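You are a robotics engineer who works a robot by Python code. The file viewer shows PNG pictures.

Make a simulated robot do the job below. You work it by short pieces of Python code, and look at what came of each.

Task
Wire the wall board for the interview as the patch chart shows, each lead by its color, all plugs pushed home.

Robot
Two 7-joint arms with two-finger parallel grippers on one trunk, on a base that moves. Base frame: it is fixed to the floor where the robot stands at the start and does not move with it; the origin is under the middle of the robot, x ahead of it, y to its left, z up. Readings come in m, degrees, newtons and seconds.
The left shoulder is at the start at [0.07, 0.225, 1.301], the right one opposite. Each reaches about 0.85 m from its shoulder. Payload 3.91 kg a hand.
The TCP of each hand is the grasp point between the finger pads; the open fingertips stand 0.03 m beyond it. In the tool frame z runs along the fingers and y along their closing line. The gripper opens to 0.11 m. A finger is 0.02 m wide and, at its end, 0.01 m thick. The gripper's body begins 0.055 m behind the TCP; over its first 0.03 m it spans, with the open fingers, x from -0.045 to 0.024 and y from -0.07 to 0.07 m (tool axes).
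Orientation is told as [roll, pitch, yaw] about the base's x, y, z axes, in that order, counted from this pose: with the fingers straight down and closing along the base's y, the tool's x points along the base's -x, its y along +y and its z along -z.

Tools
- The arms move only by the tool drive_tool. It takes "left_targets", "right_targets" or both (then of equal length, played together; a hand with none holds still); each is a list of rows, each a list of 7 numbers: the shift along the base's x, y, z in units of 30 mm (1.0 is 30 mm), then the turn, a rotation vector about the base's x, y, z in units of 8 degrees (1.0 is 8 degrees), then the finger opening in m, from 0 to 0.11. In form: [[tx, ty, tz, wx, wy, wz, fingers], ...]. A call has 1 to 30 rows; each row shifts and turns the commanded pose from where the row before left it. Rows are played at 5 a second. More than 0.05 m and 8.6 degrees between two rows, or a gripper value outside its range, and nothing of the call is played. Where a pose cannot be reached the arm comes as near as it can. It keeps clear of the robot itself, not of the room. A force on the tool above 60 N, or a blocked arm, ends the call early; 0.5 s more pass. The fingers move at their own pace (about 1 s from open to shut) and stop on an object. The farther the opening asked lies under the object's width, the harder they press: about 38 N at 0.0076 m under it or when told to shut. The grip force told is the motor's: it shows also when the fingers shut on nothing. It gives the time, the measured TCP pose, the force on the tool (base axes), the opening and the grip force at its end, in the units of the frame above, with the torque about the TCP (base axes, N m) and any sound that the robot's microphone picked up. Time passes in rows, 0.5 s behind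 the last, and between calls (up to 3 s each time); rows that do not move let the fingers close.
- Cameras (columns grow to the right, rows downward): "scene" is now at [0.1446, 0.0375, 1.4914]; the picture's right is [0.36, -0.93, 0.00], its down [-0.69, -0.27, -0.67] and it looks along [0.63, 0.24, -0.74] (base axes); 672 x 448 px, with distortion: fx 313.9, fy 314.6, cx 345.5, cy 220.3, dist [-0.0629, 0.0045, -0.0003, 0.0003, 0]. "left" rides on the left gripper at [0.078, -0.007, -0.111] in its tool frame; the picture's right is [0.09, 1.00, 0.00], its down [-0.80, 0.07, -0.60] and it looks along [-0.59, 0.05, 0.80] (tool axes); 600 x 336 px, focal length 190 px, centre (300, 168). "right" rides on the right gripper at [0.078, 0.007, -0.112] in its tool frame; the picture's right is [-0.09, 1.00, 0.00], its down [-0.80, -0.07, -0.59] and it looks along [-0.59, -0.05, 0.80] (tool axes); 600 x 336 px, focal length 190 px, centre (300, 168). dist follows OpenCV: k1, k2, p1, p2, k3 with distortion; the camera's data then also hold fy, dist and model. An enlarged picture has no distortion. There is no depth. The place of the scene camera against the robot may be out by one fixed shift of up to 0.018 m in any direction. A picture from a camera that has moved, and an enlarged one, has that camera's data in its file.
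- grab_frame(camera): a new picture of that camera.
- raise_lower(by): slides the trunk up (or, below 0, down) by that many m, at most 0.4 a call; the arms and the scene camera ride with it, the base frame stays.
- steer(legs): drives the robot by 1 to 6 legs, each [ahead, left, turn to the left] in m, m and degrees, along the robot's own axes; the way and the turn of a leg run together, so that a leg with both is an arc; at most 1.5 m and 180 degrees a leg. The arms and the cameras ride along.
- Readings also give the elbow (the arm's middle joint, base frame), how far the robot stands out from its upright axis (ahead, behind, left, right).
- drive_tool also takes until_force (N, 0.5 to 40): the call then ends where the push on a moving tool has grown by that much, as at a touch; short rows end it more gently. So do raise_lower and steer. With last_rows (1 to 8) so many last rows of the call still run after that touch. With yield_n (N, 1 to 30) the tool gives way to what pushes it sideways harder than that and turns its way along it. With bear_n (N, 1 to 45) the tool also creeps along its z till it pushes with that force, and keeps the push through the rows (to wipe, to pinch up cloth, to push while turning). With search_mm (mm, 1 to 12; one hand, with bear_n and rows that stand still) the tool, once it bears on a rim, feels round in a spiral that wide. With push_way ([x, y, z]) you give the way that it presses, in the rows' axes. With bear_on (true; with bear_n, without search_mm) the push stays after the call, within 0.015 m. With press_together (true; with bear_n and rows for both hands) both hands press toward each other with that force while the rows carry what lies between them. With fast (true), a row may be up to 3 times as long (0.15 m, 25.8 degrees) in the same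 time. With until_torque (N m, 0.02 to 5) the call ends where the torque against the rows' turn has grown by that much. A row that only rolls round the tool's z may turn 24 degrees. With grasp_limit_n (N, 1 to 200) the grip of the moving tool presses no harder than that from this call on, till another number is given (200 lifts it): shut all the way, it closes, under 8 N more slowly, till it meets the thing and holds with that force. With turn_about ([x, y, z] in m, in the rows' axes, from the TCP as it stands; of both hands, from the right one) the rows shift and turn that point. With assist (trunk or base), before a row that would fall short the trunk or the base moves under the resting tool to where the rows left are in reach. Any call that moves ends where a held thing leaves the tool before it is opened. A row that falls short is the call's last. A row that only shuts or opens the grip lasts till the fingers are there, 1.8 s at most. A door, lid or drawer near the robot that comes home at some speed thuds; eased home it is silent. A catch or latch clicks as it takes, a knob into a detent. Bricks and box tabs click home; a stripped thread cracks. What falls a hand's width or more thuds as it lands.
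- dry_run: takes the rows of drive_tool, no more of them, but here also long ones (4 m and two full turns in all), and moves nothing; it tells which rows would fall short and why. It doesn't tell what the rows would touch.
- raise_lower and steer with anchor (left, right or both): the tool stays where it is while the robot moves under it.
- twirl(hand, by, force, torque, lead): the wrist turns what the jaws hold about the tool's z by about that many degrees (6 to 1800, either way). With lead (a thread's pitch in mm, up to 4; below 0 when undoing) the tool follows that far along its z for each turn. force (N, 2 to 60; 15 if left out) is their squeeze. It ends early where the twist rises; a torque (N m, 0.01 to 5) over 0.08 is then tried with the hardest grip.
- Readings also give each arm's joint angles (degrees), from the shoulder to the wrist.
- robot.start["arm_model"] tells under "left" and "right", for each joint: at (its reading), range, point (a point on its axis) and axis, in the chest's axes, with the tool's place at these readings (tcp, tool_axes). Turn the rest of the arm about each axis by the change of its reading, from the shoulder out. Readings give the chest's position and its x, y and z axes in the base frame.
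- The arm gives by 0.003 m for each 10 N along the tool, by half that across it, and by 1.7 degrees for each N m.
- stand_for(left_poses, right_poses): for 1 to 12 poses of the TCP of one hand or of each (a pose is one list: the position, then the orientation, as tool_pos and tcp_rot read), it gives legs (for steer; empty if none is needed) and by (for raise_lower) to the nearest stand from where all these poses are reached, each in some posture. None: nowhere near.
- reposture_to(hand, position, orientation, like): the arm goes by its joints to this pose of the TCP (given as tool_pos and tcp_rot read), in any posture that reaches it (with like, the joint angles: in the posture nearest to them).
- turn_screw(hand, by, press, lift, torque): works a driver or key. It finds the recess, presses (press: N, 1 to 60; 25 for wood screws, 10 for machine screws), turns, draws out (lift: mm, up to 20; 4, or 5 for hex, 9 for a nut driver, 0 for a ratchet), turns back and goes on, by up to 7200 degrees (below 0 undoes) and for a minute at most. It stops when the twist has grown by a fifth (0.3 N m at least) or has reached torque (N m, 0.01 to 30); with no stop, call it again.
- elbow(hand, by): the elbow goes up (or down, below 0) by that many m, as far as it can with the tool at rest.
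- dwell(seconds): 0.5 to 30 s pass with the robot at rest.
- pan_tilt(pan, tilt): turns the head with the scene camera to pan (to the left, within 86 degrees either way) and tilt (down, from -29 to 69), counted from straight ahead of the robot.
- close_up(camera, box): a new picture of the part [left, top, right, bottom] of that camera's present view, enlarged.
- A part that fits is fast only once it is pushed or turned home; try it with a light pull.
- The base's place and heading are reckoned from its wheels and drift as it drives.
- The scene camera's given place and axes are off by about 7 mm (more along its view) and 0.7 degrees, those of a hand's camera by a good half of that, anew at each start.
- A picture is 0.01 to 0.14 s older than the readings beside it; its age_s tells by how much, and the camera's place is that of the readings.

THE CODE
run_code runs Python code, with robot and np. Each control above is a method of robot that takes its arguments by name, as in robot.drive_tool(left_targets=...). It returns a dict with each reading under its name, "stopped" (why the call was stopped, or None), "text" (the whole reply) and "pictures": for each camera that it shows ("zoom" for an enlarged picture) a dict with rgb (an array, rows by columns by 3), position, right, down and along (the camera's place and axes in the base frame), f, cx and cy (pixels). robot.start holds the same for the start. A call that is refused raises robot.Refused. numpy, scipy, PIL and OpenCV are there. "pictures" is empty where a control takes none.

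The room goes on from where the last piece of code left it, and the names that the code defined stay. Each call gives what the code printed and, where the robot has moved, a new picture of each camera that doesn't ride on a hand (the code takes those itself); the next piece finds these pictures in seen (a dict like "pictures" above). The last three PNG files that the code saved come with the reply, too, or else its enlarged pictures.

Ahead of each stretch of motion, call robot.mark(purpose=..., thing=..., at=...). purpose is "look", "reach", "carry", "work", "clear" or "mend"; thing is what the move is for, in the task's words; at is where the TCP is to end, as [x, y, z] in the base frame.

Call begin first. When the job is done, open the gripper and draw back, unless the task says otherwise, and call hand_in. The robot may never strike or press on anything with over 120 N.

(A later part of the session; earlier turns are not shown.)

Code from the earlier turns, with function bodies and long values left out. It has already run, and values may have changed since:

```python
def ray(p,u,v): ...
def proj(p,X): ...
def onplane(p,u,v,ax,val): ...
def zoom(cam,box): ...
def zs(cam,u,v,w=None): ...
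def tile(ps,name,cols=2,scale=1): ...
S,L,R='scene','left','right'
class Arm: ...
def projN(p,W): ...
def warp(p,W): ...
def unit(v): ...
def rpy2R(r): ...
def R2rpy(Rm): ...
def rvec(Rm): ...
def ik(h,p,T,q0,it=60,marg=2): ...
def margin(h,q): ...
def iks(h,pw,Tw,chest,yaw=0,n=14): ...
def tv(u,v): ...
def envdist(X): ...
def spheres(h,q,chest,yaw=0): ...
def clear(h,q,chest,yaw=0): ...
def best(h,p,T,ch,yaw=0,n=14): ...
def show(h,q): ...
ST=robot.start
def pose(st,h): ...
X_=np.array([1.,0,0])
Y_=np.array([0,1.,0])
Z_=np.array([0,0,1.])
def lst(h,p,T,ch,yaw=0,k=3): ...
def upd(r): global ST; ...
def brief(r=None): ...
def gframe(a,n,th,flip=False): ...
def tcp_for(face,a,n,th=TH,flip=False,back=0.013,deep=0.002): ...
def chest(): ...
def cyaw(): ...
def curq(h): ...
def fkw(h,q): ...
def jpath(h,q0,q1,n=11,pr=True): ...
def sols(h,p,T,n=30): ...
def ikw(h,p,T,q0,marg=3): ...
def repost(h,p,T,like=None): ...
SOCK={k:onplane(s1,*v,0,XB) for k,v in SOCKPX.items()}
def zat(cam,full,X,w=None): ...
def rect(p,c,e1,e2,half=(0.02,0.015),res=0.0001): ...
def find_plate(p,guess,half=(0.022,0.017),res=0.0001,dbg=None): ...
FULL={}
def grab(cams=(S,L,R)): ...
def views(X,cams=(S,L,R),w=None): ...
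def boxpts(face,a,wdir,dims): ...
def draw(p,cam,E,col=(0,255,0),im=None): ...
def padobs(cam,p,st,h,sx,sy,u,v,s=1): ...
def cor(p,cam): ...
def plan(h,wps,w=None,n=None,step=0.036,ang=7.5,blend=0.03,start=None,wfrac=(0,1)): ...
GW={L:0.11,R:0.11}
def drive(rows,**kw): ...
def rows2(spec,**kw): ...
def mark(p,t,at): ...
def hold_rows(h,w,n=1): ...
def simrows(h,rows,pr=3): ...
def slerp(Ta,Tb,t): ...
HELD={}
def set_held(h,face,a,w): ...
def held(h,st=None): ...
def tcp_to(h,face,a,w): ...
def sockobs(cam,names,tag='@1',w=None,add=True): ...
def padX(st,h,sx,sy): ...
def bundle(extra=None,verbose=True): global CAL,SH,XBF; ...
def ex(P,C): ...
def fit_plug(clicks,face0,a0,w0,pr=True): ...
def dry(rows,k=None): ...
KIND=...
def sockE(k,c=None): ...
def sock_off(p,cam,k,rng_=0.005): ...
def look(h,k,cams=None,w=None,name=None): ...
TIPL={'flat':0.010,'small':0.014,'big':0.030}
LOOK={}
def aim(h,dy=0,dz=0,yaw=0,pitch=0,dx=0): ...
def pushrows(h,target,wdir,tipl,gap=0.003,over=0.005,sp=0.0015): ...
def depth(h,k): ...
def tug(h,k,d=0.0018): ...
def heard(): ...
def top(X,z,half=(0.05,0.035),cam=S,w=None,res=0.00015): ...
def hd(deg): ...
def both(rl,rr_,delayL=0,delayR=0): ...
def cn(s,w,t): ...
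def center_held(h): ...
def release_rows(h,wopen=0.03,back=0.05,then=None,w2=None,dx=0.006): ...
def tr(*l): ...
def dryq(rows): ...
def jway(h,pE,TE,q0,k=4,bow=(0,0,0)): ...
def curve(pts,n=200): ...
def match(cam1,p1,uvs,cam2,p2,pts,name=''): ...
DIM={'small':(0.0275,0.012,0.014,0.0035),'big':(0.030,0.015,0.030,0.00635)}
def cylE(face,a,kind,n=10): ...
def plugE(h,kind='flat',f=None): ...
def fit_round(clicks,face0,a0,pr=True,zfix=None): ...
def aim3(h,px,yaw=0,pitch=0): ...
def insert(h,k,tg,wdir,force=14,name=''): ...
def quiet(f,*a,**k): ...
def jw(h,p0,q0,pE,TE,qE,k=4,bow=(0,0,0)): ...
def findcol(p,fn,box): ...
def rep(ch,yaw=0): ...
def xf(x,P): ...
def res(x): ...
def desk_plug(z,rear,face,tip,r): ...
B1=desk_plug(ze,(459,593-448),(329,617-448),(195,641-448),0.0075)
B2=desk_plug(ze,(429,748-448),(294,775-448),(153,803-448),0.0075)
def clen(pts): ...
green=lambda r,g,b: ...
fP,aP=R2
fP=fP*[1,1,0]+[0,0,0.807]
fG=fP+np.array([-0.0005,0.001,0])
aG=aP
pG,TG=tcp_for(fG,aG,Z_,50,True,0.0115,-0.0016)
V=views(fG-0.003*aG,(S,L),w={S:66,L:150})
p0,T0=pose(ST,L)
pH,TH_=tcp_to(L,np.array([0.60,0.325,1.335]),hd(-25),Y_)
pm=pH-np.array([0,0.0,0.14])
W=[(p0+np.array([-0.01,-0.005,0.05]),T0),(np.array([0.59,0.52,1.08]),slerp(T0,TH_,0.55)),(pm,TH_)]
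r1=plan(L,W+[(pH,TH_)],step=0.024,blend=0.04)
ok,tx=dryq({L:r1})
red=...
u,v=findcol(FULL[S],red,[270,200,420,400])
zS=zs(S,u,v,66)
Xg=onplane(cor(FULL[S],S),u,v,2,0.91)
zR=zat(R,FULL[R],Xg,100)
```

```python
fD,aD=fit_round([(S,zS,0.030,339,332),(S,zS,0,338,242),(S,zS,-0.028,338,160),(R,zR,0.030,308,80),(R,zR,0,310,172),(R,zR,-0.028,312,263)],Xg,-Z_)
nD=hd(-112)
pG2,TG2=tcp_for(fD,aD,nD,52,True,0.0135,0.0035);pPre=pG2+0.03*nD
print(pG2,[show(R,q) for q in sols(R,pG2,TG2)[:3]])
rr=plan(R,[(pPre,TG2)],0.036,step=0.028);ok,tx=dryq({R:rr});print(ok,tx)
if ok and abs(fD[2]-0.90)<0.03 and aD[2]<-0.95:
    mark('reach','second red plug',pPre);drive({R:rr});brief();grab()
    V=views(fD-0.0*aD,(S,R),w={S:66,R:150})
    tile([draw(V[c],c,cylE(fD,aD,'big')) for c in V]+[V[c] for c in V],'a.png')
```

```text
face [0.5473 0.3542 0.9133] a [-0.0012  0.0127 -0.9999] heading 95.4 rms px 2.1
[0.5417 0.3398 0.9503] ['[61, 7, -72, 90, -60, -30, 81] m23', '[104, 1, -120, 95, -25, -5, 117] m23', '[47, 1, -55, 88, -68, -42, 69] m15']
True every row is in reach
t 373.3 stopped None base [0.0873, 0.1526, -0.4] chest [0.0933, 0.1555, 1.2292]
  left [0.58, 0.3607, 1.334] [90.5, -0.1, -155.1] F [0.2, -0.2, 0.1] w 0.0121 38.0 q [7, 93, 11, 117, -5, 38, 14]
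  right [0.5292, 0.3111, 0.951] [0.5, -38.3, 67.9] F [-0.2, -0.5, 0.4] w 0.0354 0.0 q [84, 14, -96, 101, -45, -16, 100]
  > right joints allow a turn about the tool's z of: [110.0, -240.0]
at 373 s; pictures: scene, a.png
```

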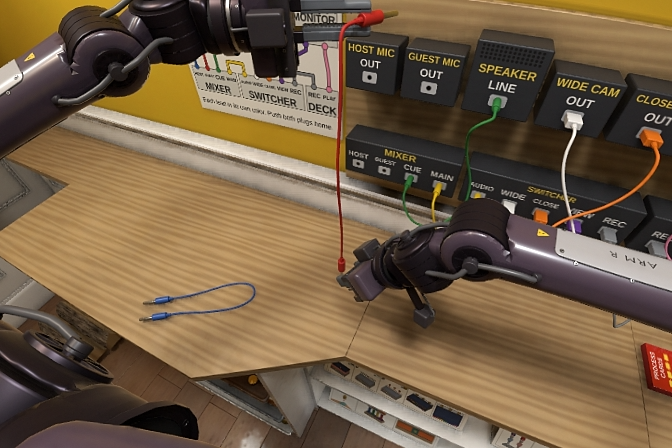

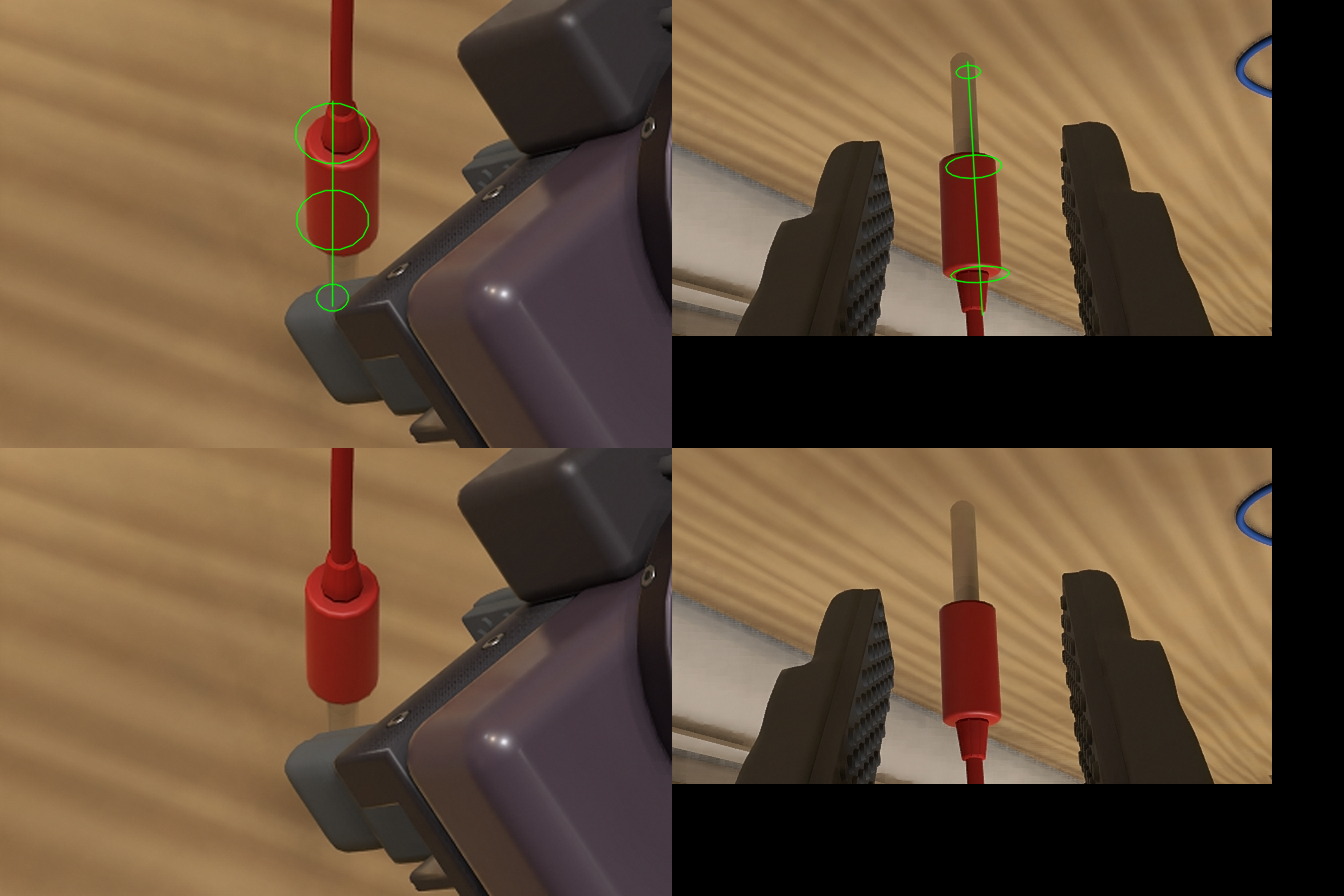

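```python
fD2,aD2=fit_round([(S,V[S],0,342,227),(S,V[S],-0.028,342,143),(R,V[R],0.030,962-672,52),(R,V[R],0,967-672,163),(R,V[R],-0.028,972-672,271)],fD,aD)
pG2,TG2=tcp_for(fD2,aD2,nD,52,True,0.0145,0.0035)
mark('reach','second red plug',pG2);drive({R:plan(R,[(pG2,TG2)],step=0.008)+hold_rows(R,GW[R],1)+hold_rows(R,0.0,2)})
set_held(R,fD2,aD2,nD);center_held(R);print(HELD[R]);brief()
grab();V=views(fD2,(S,R),w={S:66,R:170});tile([draw(V[c],c,plugE(R,'big')) for c in V],'a.png')
```

```text
face [0.5473 0.3518 0.9125] a [ 0.0021  0.008  -1.    ] heading 75.4 rms px 2.2
(array([ 0.0126, -0.    ,  0.0398]), array([ 0.6174, -0.    ,  0.7866]), array([ 0.7815, -0.    , -0.6239]))
t 375.8 stopped None base [0.0873, 0.1526, -0.4] chest [0.0934, 0.1557, 1.2292]
  left [0.5801, 0.361, 1.3339] [90.5, -0.1, -155.2] F [0.1, -0.5, -0.2] w 0.0121 38.3 q [7, 93, 11, 117, -5, 38, 14]
  right [0.5411, 0.3381, 0.9515] [0.2, -38.6, 67.6] F [0.7, 0.3, 0.0] w 0.0125 38.5 q [84, 9, -96, 94, -45, -16, 99]
  > right joints allow a turn about the tool's z of: [110.0, -210.0]
at 376 s; pictures: scene, a.png
```

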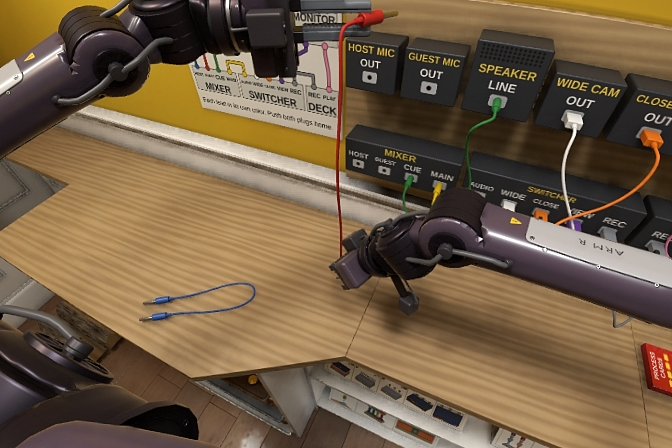

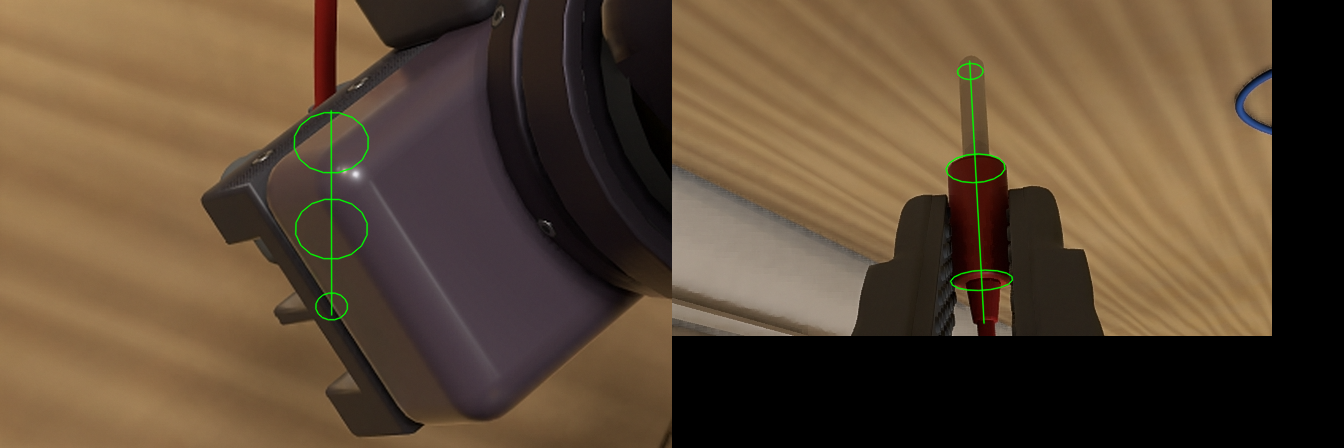

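```python
def mask_pts(p,fn,box):
    im=p['rgb'].astype(int);m=fn(im[...,0],im[...,1],im[...,2]);M=np.zeros_like(m);M[box[1]:box[3],box[0]:box[2]]=1;v,u=np.nonzero(m&M);return np.c_[u,v]
def cord3(fn,boxS,cam,boxC,step=10):
    A=mask_pts(FULL[S],fn,boxS);B=mask_pts(FULL[cam],fn,boxC);qs=cor(FULL[S],S);qc=cor(FULL[cam],cam);out=[]
    for v in range(A[:,1].min()+8,A[:,1].max(),step):
        us=A[A[:,1]==v,0]
        if not len(us):continue
        u=us[us>us.max()-8].mean();o,d=ray(qs,u,v);best_=(9e9,None)
        for x in np.arange(0.55,0.725,0.002):
            X=o+d*(x-o[0])/d[0];e=np.linalg.norm(B-proj(qc,X),axis=1).min()
            if e<best_[0]:best_=(e,X)
        print(v,round(u),best_[1].round(3),round(best_[0],1));out.append(best_[1])
    return out
_=cord3(green,[440,100,520,200],L,[0,30,240,75])
for up in (0,12,30,60,90):
    n=unit([0,-np.cos(np.radians(up)),np.sin(np.radians(up))]);p,T=tcp_to(R,SOCK['guestmic'],X_,n)
    print(up,'wing corners',(p+T@[0.024,0.07,-0.055]).round(3),(p+T@[0.024,-0.07,-0.055]).round(3),'cam',(p+T@[0.078,0,-0.112]).round(3),[show(R,q) for q in sols(R,p,T,14)[:1]])
```

```text
108 496 [0.702 0.174 1.213] 0.1
118 492 [0.672 0.176 1.212] 0.4
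128 473 [0.656 0.196 1.199] 16.0
158 467 [0.66  0.191 1.147] 11.9
168 468 [0.656 0.185 1.133] 19.5
178 470 [0.706 0.176 1.08 ] 22.0
0 wing corners [0.658 0.211 1.144] [0.658 0.211 1.284] cam [0.646 0.133 1.214] ['[51, 17, -52, 105, -7, -39, -39] m39']
12 wing corners [0.658 0.197 1.159] [0.658 0.227 1.296] cam [0.646 0.136 1.244] ['[59, 17, -52, 104, -21, -44, -34] m40']
30 wing corners [0.658 0.185 1.187] [0.658 0.255 1.308] cam [0.646 0.152 1.286] ['[89, 21, -74, 99, -42, -40, -6] m42']
60 wing corners [0.658 0.184 1.237] [0.658 0.305 1.307] cam [0.646 0.205 1.34 ] ['[123, 7, -100, 88, -57, -18, 8] m26']
90 wing corners [0.658 0.208 1.281] [0.658 0.348 1.281] cam [0.646 0.278 1.359] ['[129, -12, -105, 68, -74, -8, -9] m9']
at 376 s; pictures: none, as the robot has not moved
```

```python
nR=unit([0,-1,0.03]);nL=Y_
pl,Tl=pose(ST,L);pr,Tr=pose(ST,R)
pEL,TEL=tcp_to(L,SOCK['guest']-0.042*X_,X_,nL);pER,TER=tcp_to(R,SOCK['guestmic']-0.042*X_,X_,nR)
WL=[(np.array([0.575,0.44,1.18]),slerp(Tl,TEL,0.5)),(pEL-np.array([0.045,-0.02,-0.015]),TEL),(pEL,TEL)]
WR=[(np.array([0.545,0.275,1.07]),slerp(Tr,TER,0.6)),(np.array([0.58,0.262,1.20]),TER),(pER,TER)]
rows=rows2({L:(WL,),R:(WR,)},step=0.026);print(len(rows[L]));simrows(L,rows[L],0);simrows(R,rows[R],0);ok,tx=dryq(rows);print(ok,tx)
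if ok:
    mark('carry','red plugs to GUEST MIC OUT and GUEST',pEL);drive(rows);brief();print(heard());grab()
    ims=look(L,'guest',(S,L),w={S:60,L:130});VL=LOOK[L][0]
    tile(ims+[VL[c] for c in (S,L)],'a.png')
```

```text
17
left least clearance [ 0.103 16.   ] least margin 24 end [-4, 45, -3, 111, -22, 11, -45] m33
right least clearance [ 0.101 16.   ] least margin 16 end [131, 16, -131, 113, 8, -46, 39] m16
True every row is in reach
t 380.3 stopped None base [0.0873, 0.1526, -0.4] chest [0.092, 0.1564, 1.2303]
  left [0.6485, 0.357, 1.033] [89.8, -0.1, -130.0] F [0.6, -0.1, -0.3] w 0.0121 38.5 q [-5, 45, -3, 112, -22, 10, -45]
  right [0.6434, 0.2646, 1.2136] [-89.1, 1.6, 128.4] F [0.4, 0.2, 0.2] w 0.0126 37.7 q [128, 18, -128, 114, 9, -46, 34]
  > left joints allow a turn about the tool's z of: [140.0, -240.0]
  > right joints allow a turn about the tool's z of: [250.0, -230.0]
[]
scene guest socket shift mm [-0.  -0.1 -0. ] score 0.67 tip px [361. 182.] face px [305. 279.]
left guest socket shift mm [-0.  -2.5 -0.6] score 0.6 tip px [303. 113.] face px [295. 252.]
at 380 s; pictures: scene, a.png
```

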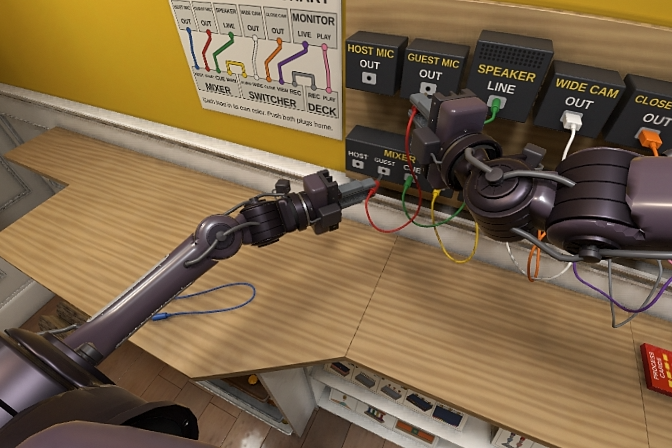

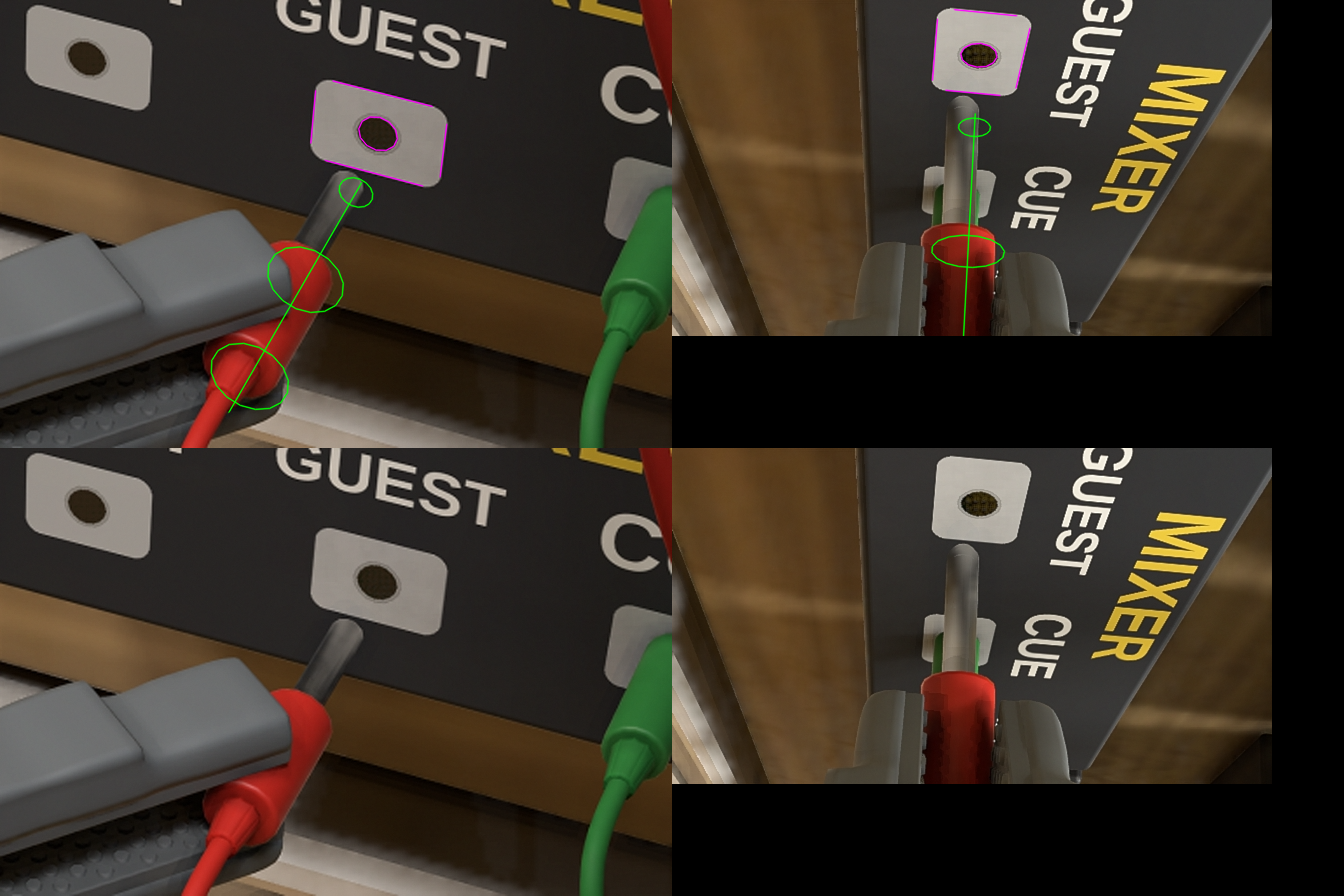

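```python
tg=aim3(L,{S:(-9.5,-6),L:(-10.5,-14)},pitch=-0.7)
ok=insert(L,'guest',tg,nL,name='red',force=18);print(ok);brief();grab()
V=views(SOCK['guest']-0.008*X_,(S,L),w={S:60,L:110});tile([V[c] for c in V],'a.png')
ims=look(R,'guestmic',(S,R,L),w={S:60,R:130,L:80});VR=LOOK[R][0]
tile(ims[:2]+[VR[S],VR[R]],'b.png');tile([ims[2],VR[L]],'c.png')
```

```text
plug offset mm [ 3.   2.8 -1.7] res px [ 0.  -0.1 -0.   0.2]
stopped in row 25 (left hand): the force on the tool changed by as much as was asked; the commanded pose now lies on the row's line, as far along as the tool got ['heard: snap']
face-socket mm [1.7 0.1 0. ] F [-7.2, 1.0, -0.1] M [-0.06, -0.08, -0.13]
face-socket mm [1.6 0.1 0. ] F [3.4, 0.7, 1.2] M [0.03, -0.05, 0.01]
['left_mean force: [2.59, -0.14, 0.75]', 'right_mean force: [-0.06, 0.02, 0.16]']
True
t 386.8 stopped None base [0.0874, 0.1526, -0.4] chest [0.0931, 0.1567, 1.2307]
  left [0.6909, 0.356, 1.0348] [90.3, 0.7, -129.8] F [3.4, 0.7, 1.2] w 0.0121 37.9 q [5, 43, -8, 104, -23, 10, -47]
  right [0.6438, 0.2644, 1.2136] [-89.1, 1.6, 128.4] F [-0.3, 0.6, -1.3] w 0.0125 38.2 q [128, 18, -128, 114, 9, -46, 34]
  > left joints allow a turn about the tool's z of: [140.0, -250.0]
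scene guestmic socket shift mm [0.  0.2 0. ] score 0.58 tip px [346. 191.] face px [295. 279.]
right guestmic socket shift mm [ 0.  -2.1  0.4] score 0.46 tip px [298. 109.] face px [306. 250.]
left guestmic socket shift mm [-0.  -1.5 -0.6] score 0.33 tip px [291.  83.] face px [319. 272.]
at 387 s; pictures: scene, a.png, b.png, c.png
```

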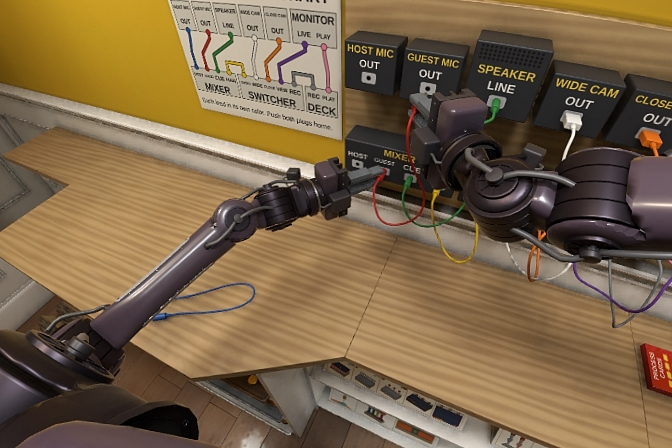

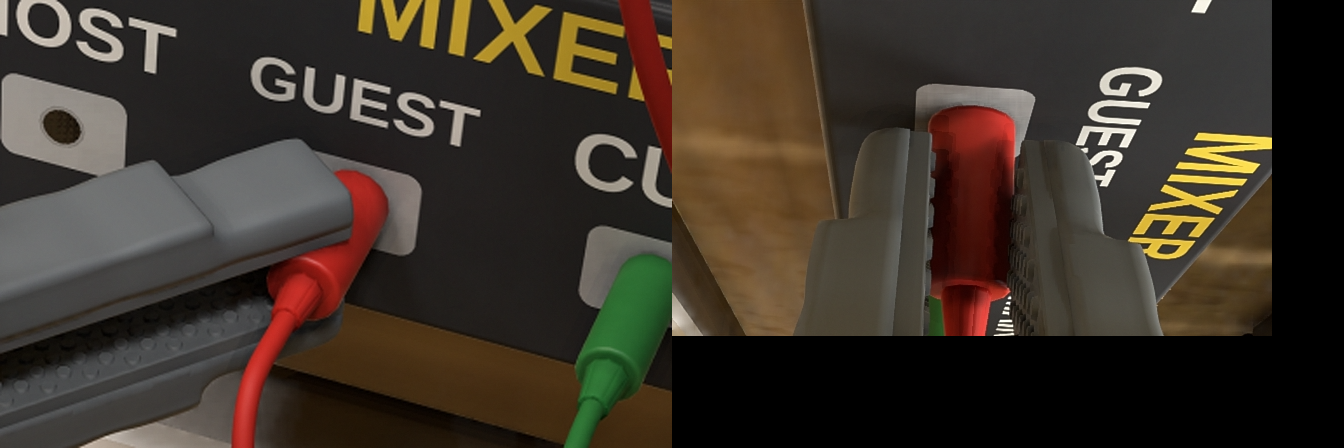

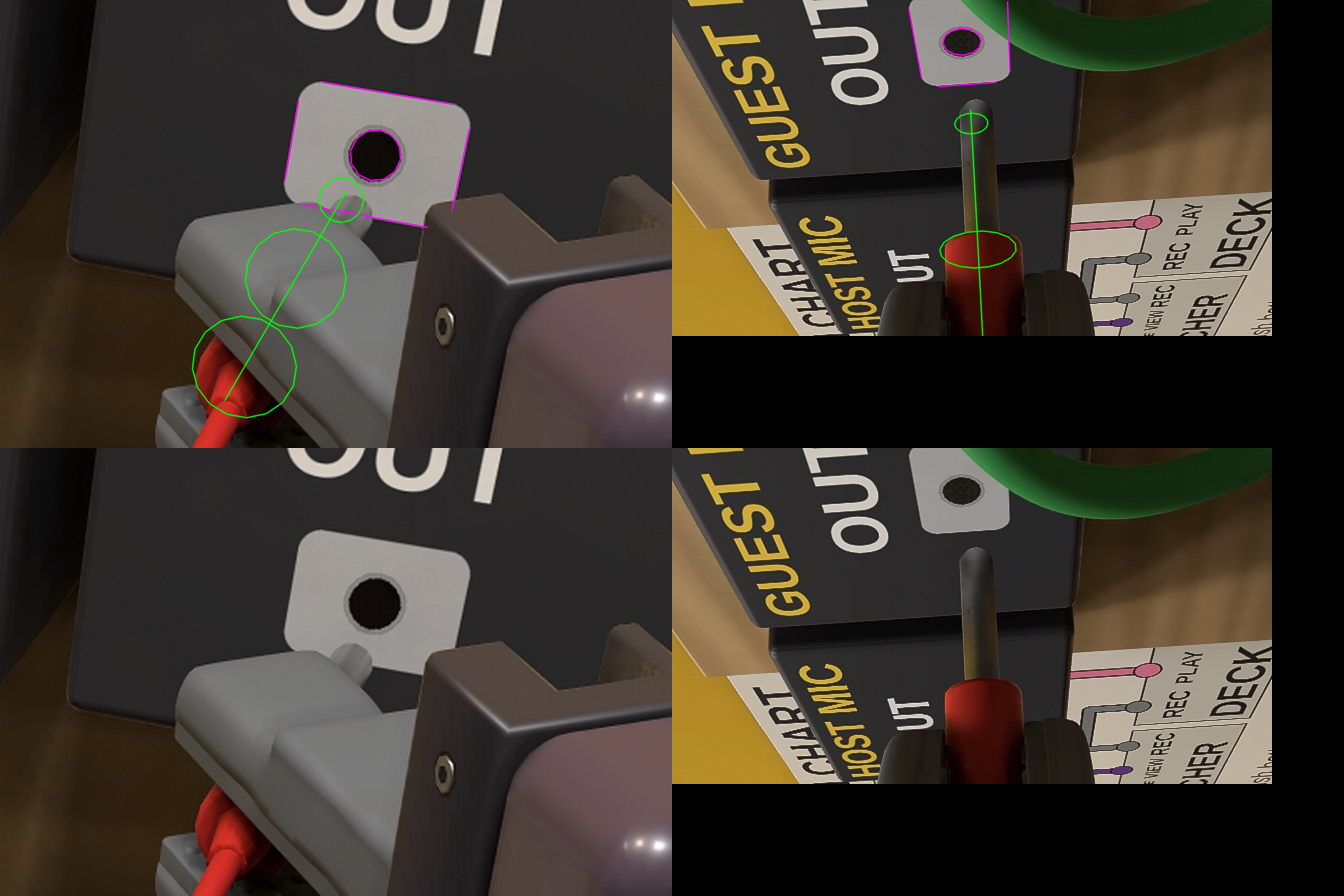

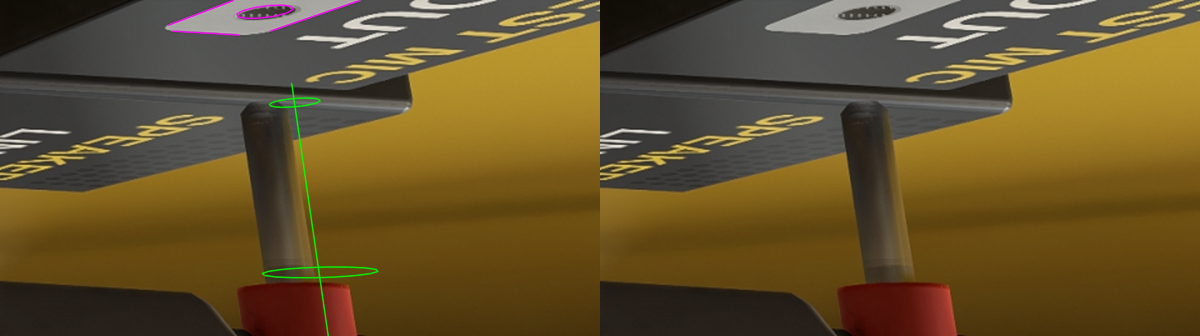

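```python
tg=aim3(R,{S:(8,15),R:(5.5,-5),L:(-26.5,17)},yaw=-1)
```

```text
plug offset mm [-1.9 -1.9 -1.2] res px [-0.5  1.2 -2.3  0.4 -0.5 -0.8]
at 387 s; pictures: none, as the robot has not moved
```

```python
def insert2(h,k,tg,wdir,o,force=18,name=''):
    tl=TIPL[KIND[k]];p1,T1=tcp_to(h,tg-X_*(tl+0.003),X_,wdir)
    ra=plan(h,[(p1,T1)],step=0.005,ang=2.5);n=len(ra)
    ro=[[0.0015/0.03,0,0,0,0,0,0.032]]+[[0,0,0,0,0,0,0.032]]*(n-1)
    sp=0.0022;m=int(np.ceil((tl+0.003+0.012)/sp))
    mark('work',name+' plug into '+k,p1+X_*(tl+0.003))
    drive({h:ra,o:ro});print(ST['stopped'],heard());depth(h,k)
    drive({h:[[sp/0.03,0,0,0,0,0,GW[h]]]*m},until_force=force);print(ST['stopped'],heard());depth(h,k)
    ok=bool(heard()) and (held(h)[0]-SOCK[k])[0]>-0.003
    if ok: tug(h,k,float(np.clip((3.2-ST[h+'_contact_force'][0])/2300,0.002,0.0045)))
    return ok
ok=insert2(R,'guestmic',tg,nR,L,name='red');print(ok);brief();grab()
V=views(SOCK['guestmic']-0.008*X_,(S,R,L),w={S:60,R:110,L:80});tile([V[c] for c in V],'a.png')
```

```text
None []
face-socket mm [-32.9  -0.5   0.2] F [-0.3, 0.7, -0.4] M [0.0, -0.02, -0.01]
stopped in row 21 (right hand): the force on the tool changed by as much as was asked; the commanded pose now lies on the row's line, as far along as the tool got ['heard: snap']
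face-socket mm [ 2.2 -1.5 -0. ] F [-6.5, -3.0, 0.9] M [0.0, -0.07, -0.12]
face-socket mm [ 1.1 -0.7  0. ] F [2.4, -1.2, 1.2] M [0.0, -0.01, -0.04]
['left_mean force: [-0.22, -0.1, -0.19]', 'right_mean force: [2.38, -0.22, 0.3]']
True
t 394.1 stopped None base [0.0874, 0.1526, -0.4] chest [0.0939, 0.1561, 1.2285]
  left [0.6904, 0.355, 1.0354] [90.3, 0.6, -129.7] F [0.6, -0.9, -0.4] w 0.0319 0.0 q [5, 43, -8, 104, -23, 10, -47]
  right [0.6896, 0.2642, 1.2156] [-88.9, 1.5, 128.8] F [2.4, -1.2, 1.2] w 0.0125 37.8 q [122, 20, -125, 105, 9, -39, 29]
  > right joints allow a turn about the tool's z of: [240.0, -220.0]
at 394 s; pictures: scene, a.png
```

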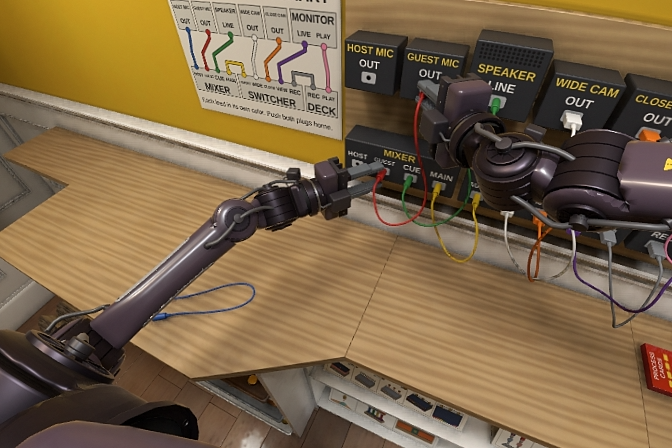

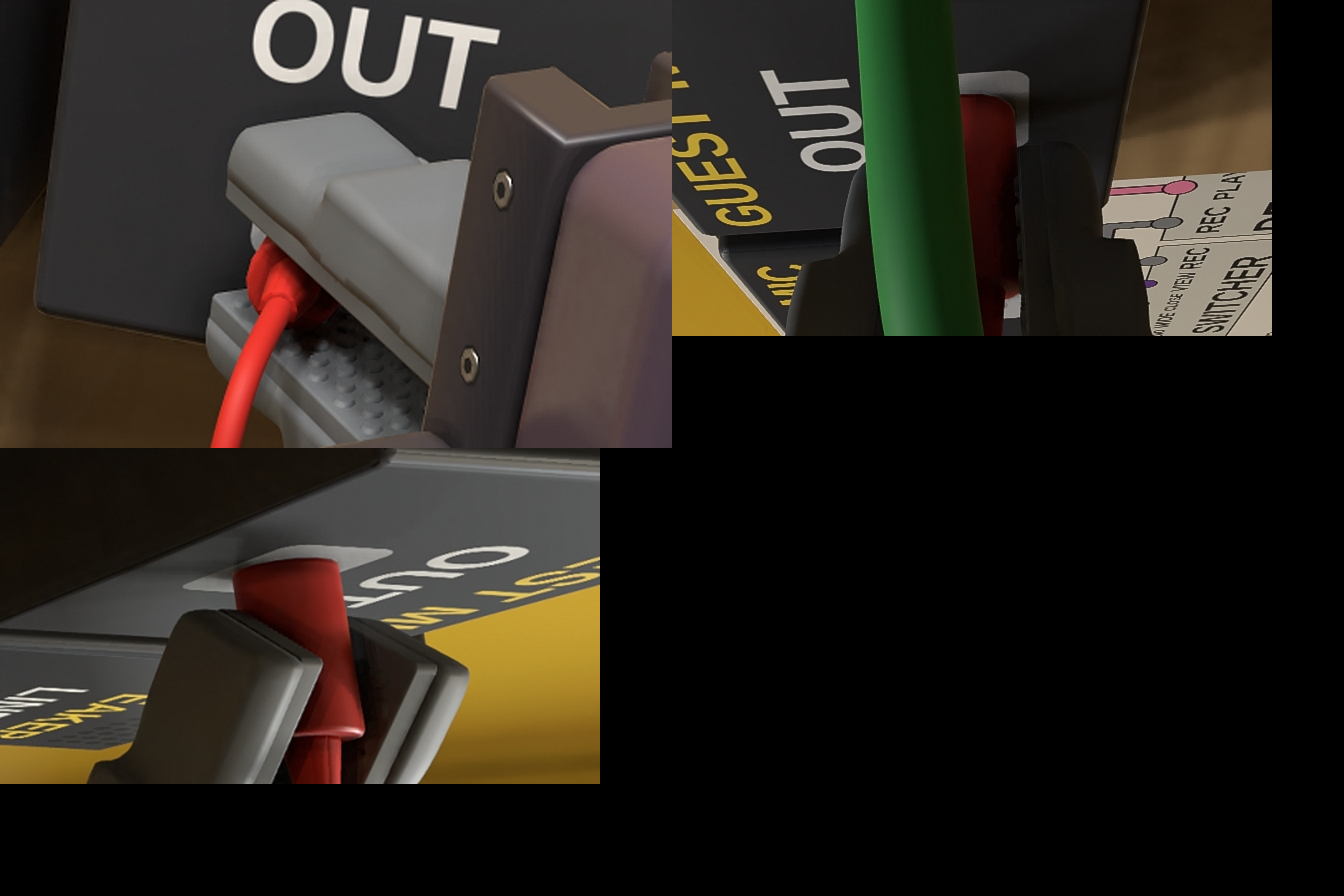

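```python
pl,Tl=pose(ST,L);pr,Tr=pose(ST,R)
def blue_rows(B,th,flip):
    fP=B[0]*[1,1,0]+[0,0,0.807];aP=B[1]
    pG,TG=tcp_for(fP,aP,Z_,th,flip,0.012,0.807-0.801-0.01*np.sin(np.radians(th)));pPre=pG-0.03*TG[:,2]
    Tm=gframe(hd(55),unit([-0.25,0.2,1]),38,flip)
    W=[(pl-0.05*Tl[:,2]-0.006*X_,Tl),(np.array([0.59,0.47,1.02]),slerp(Tl,Tm,0.45)),(np.array([0.50,0.60,0.93]),Tm),(pPre+[0.01,-0.01,0.02],TG),(pPre,TG)]
    return plan(L,W,0.034,wfrac=(0.4,1)),plan(L,[(pG,TG)],0.034,start=(pPre,TG)),(fP,aP,pG,TG,pPre)
for B,nm in((B1,'B1'),(B2,'B2')):
    for th in (33,38,43):
        r1,r2,_=blue_rows(B,th,True);print(nm,th,len(r1),dryq({L:r1+r2}));simrows(L,r1+r2,0)
```

```text
B1 33 24 (True, 'every row is in reach')
left least clearance [ 0.066 26.   ] least margin 3 end [105, 73, -144, 95, -79, -16, 61] m3
B1 38 24 (True, 'every row is in reach')
left least clearance [ 0.06 26.  ] least margin 3 end [101, 67, -144, 93, -80, -15, 65] m3
B1 43 24 (False, 'left hand would fall short: row 26, 27 (row 26: joint 1, 2 at its end (1 is at the shoulder); short by 0.014 m and 0.0 degrees; another posture of the arm reaches the last pose; with assist the robot looks for a place from which the rows are in reach)')
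left least clearance [ 0.048 26.   ] least margin 3 end [97, 61, -144, 90, -81, -14, 69] m3
B2 33 24 (True, 'every row is in reach')
left least clearance [ 0.064 26.   ] least margin 3 end [105, 77, -144, 103, -81, -20, 66] m3
B2 38 24 (True, 'every row is in reach')
left least clearance [ 0.052 26.   ] least margin 3 end [101, 70, -144, 100, -81, -18, 71] m3
B2 43 25 (False, 'left hand would fall short: row 28 (row 28: joint 1, 2 at its end (1 is at the shoulder); short by 0.009 m and 0.0 degrees; another posture of the arm reaches the last pose; with assist the robot looks for a place from which the rows are in reach)')
left least clearance [ 0.039 27.   ] least margin 3 end [96, 64, -144, 97, -81, -17, 74] m3
at 394 s; pictures: scene
```

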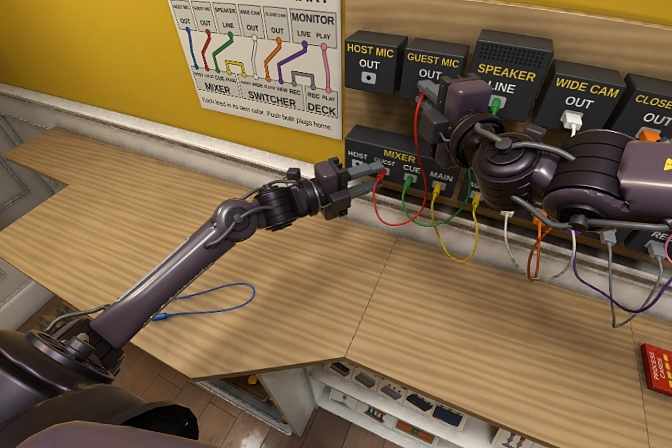

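```python
rl,r2,(fP,aP,pG,TG,pPre)=blue_rows(B1,35,True)
TRd=gframe(-Z_,hd(-115),52,True);pRd=np.array([0.46,0.24,0.965])
rr=release_rows(R,0.032,back=0.035,then=[(np.array([0.56,0.245,1.21]),Tr),(np.array([0.50,0.245,1.07]),slerp(Tr,TRd,0.55)),(pRd,TRd)],w2=0.036)
rows=both(rl,rr);ok,tx=dryq(rows);print(len(rl),len(rr),ok,tx)
if ok:
    k=6
    mark('clear','red plugs',pr-0.05*Tr[:,2]);drive({h:r[:k] for h,r in rows.items()});print(ST['stopped'],heard())
    mark('reach','blue plug',pPre);drive({h:r[k:] for h,r in rows.items()});brief();print(heard(),ST['left_elbow']);grab()
    V=views(fP-0.003*aP,(S,L),w={S:66,L:140})
    tile([draw(V[c],c,cylE(fP,aP,'big')) for c in V]+[V[c] for c in V],'a.png')
```

```text
24 21 True every row is in reach
None []
t 401.3 stopped None base [0.0873, 0.1526, -0.4] chest [0.0922, 0.1563, 1.2295]
  left [0.3932, 0.6887, 0.8543] [0.1, 34.9, -54.1] F [0.5, -0.4, 0.3] w 0.0341 0.1 q [-58, 126, 8, 102, -66, -2, 72]
  right [0.4601, 0.2392, 0.9647] [0.0, -38.1, 64.8] F [-0.3, 0.4, -0.3] w 0.0354 0.0 q [81, 28, -93, 123, -52, -27, 108]
  > left joints allow a turn about the tool's z of: [250.0, -100.0]
  > right joints allow a turn about the tool's z of: [70.0, -310.0]
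[] [0.3185, 0.6202, 1.3047]
at 401 s; pictures: scene, a.png
```

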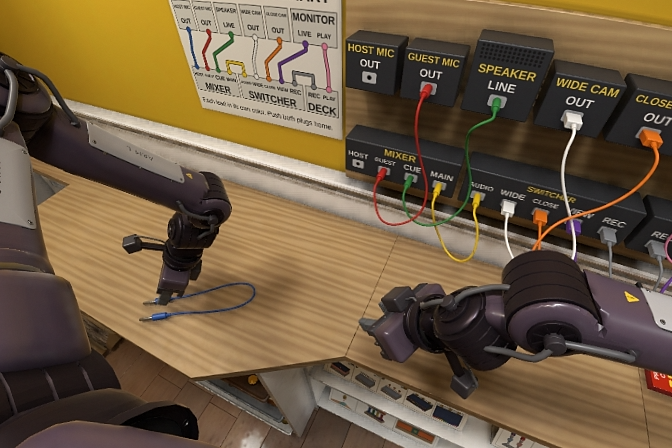

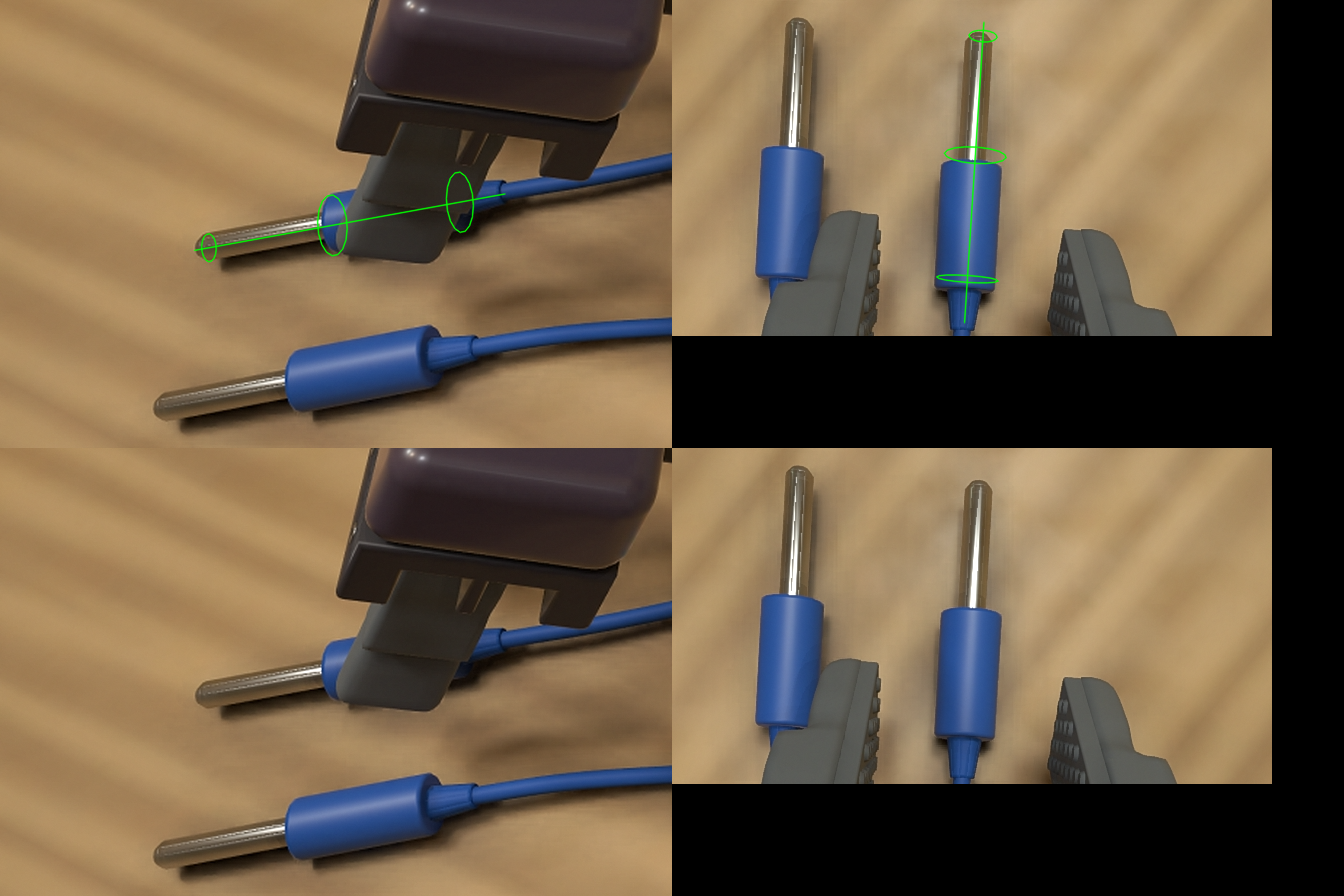

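```python
fG=fP-0.002*aP+0.0008*np.cross(Z_,aP);aG=aP
pG,TG=tcp_for(fG,aG,Z_,35,True,0.0135,0.0005)
rl=plan(L,[(pG,TG)],step=0.008);ok,tx=dryq({L:rl});print(ok,tx)
if ok:
    mark('reach','blue plug',pG)
    drive({L:rl},until_force=5);print(ST['stopped'],ST['left_contact_force'],pose(ST,L)[0]-pG)
    drive({L:hold_rows(L,0.0,2)});set_held(L,fG,aG,Z_);center_held(L);print(HELD[L])
    brief();grab()
    V=views(fG-0.003*aG,(S,L),w={S:66,L:160})
    tile([draw(V[c],c,plugE(L,'big')) for c in V],'a.png')
```

```text
True every row is in reach
None [-1.1, 0.5, -0.2] [-0.0005  0.0001  0.0008]
(array([0.0108, 0.    , 0.0374]), array([0.8171, 0.    , 0.5764]), array([ 0.5764,  0.    , -0.8171]))
t 403.9 stopped None base [0.0873, 0.1526, -0.4] chest [0.0922, 0.1564, 1.2295]
  left [0.3841, 0.6986, 0.8314] [0.0, 35.2, -53.6] F [0.2, 0.1, -1.0] w 0.012 38.2 q [-63, 126, 8, 98, -63, -3, 72]
  right [0.4606, 0.2389, 0.965] [0.0, -38.1, 64.8] F [0.4, 0.2, -0.2] w 0.0354 0.1 q [81, 28, -93, 123, -52, -27, 108]
  > left joints allow a turn about the tool's z of: [250.0, -100.0]
at 404 s; pictures: scene, a.png
```

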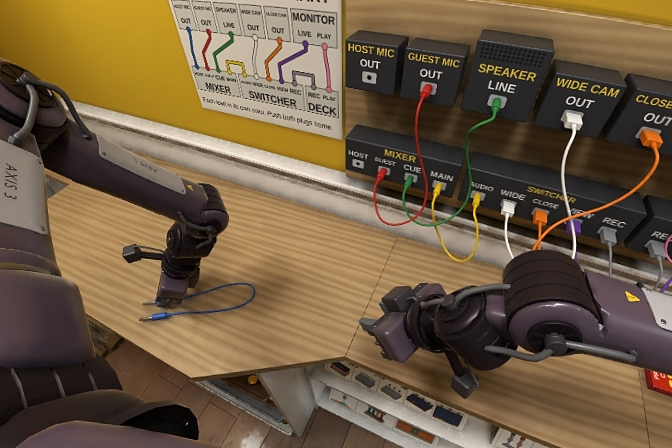

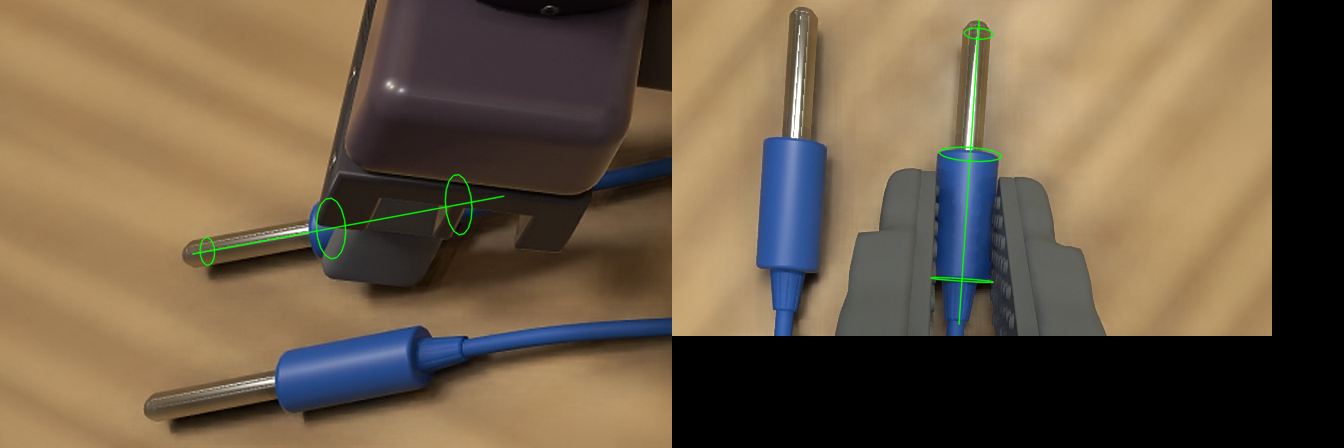

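```python
p0,T0=pose(ST,L)
pH,TH_=tcp_to(L,np.array([0.595,0.415,1.325]),hd(-5),Y_)
pm=pH-np.array([0,0.0,0.13])
Tm=tcp_to(L,p0,hd(55),unit([-0.3,0.25,1]))[1]
W=[(p0+np.array([0.012,-0.012,0.045]),T0),(np.array([0.50,0.61,0.99]),Tm),(pm,TH_),(pH,TH_)]
r1=plan(L,W,step=0.026,blend=0.04)
print(len(r1));simrows(L,r1,0);ok,tx=dryq({L:r1});print(ok,tx)
blue=lambda r,g,b:(b>r+25)&(b>g+15)
if ok:
    mark('carry','blue lead',pH);drive({L:r1});brief();print(heard())
    for i in range(7):
        grab((S,));print(np.round(findcol(FULL[S],blue,[200,180,400,400]),1),end=' ')
```

```text
30
left least clearance [0.073 0.   ] least margin 4 end [41, 108, -37, 113, 16, 46, 21] m30
True every row is in reach
t 410.8 stopped None base [0.0873, 0.1526, -0.4] chest [0.0916, 0.1564, 1.2301]
  left [0.5668, 0.4418, 1.326] [90.3, 0.0, -149.9] F [0.5, -0.2, -0.6] w 0.012 38.1 q [42, 109, -38, 114, 16, 45, 22]
  right [0.4606, 0.2389, 0.965] [0.0, -38.1, 64.8] F [0.6, 1.1, 0.6] w 0.0354 0.1 q [81, 28, -93, 123, -52, -27, 108]
  > left joints allow a turn about the tool's z of: [210.0, -160.0]
[]
[261.3 264.1] [268.5 264.2] [274.2 264.2] [278.7 264.2] [282.3 264.2] [286.2 264.2] [289.1 264.2]
at 413 s; pictures: scene
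```

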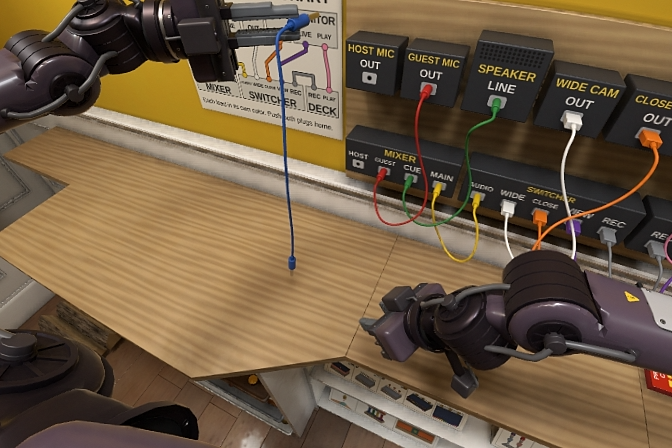

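```python
for i in range(4):
    grab((S,));print(np.round(findcol(FULL[S],blue,[200,180,400,400]),1),end=' ')
grab()
u,v=findcol(FULL[S],blue,[200,180,400,400])
zS=zs(S,u,v,66);Xg=onplane(cor(FULL[S],S),u,v,2,0.915);print(Xg)
zR=zat(R,FULL[R],Xg,100)
tile([zS,zR,FULL[L],FULL[R]],'a.png')
```

```text
[305.3 261.1] [305.8 261.2] [305.8 261.2] [305.8 261.2] [0.5349 0.4248 0.915 ]
at 416 s; pictures: a.png
```

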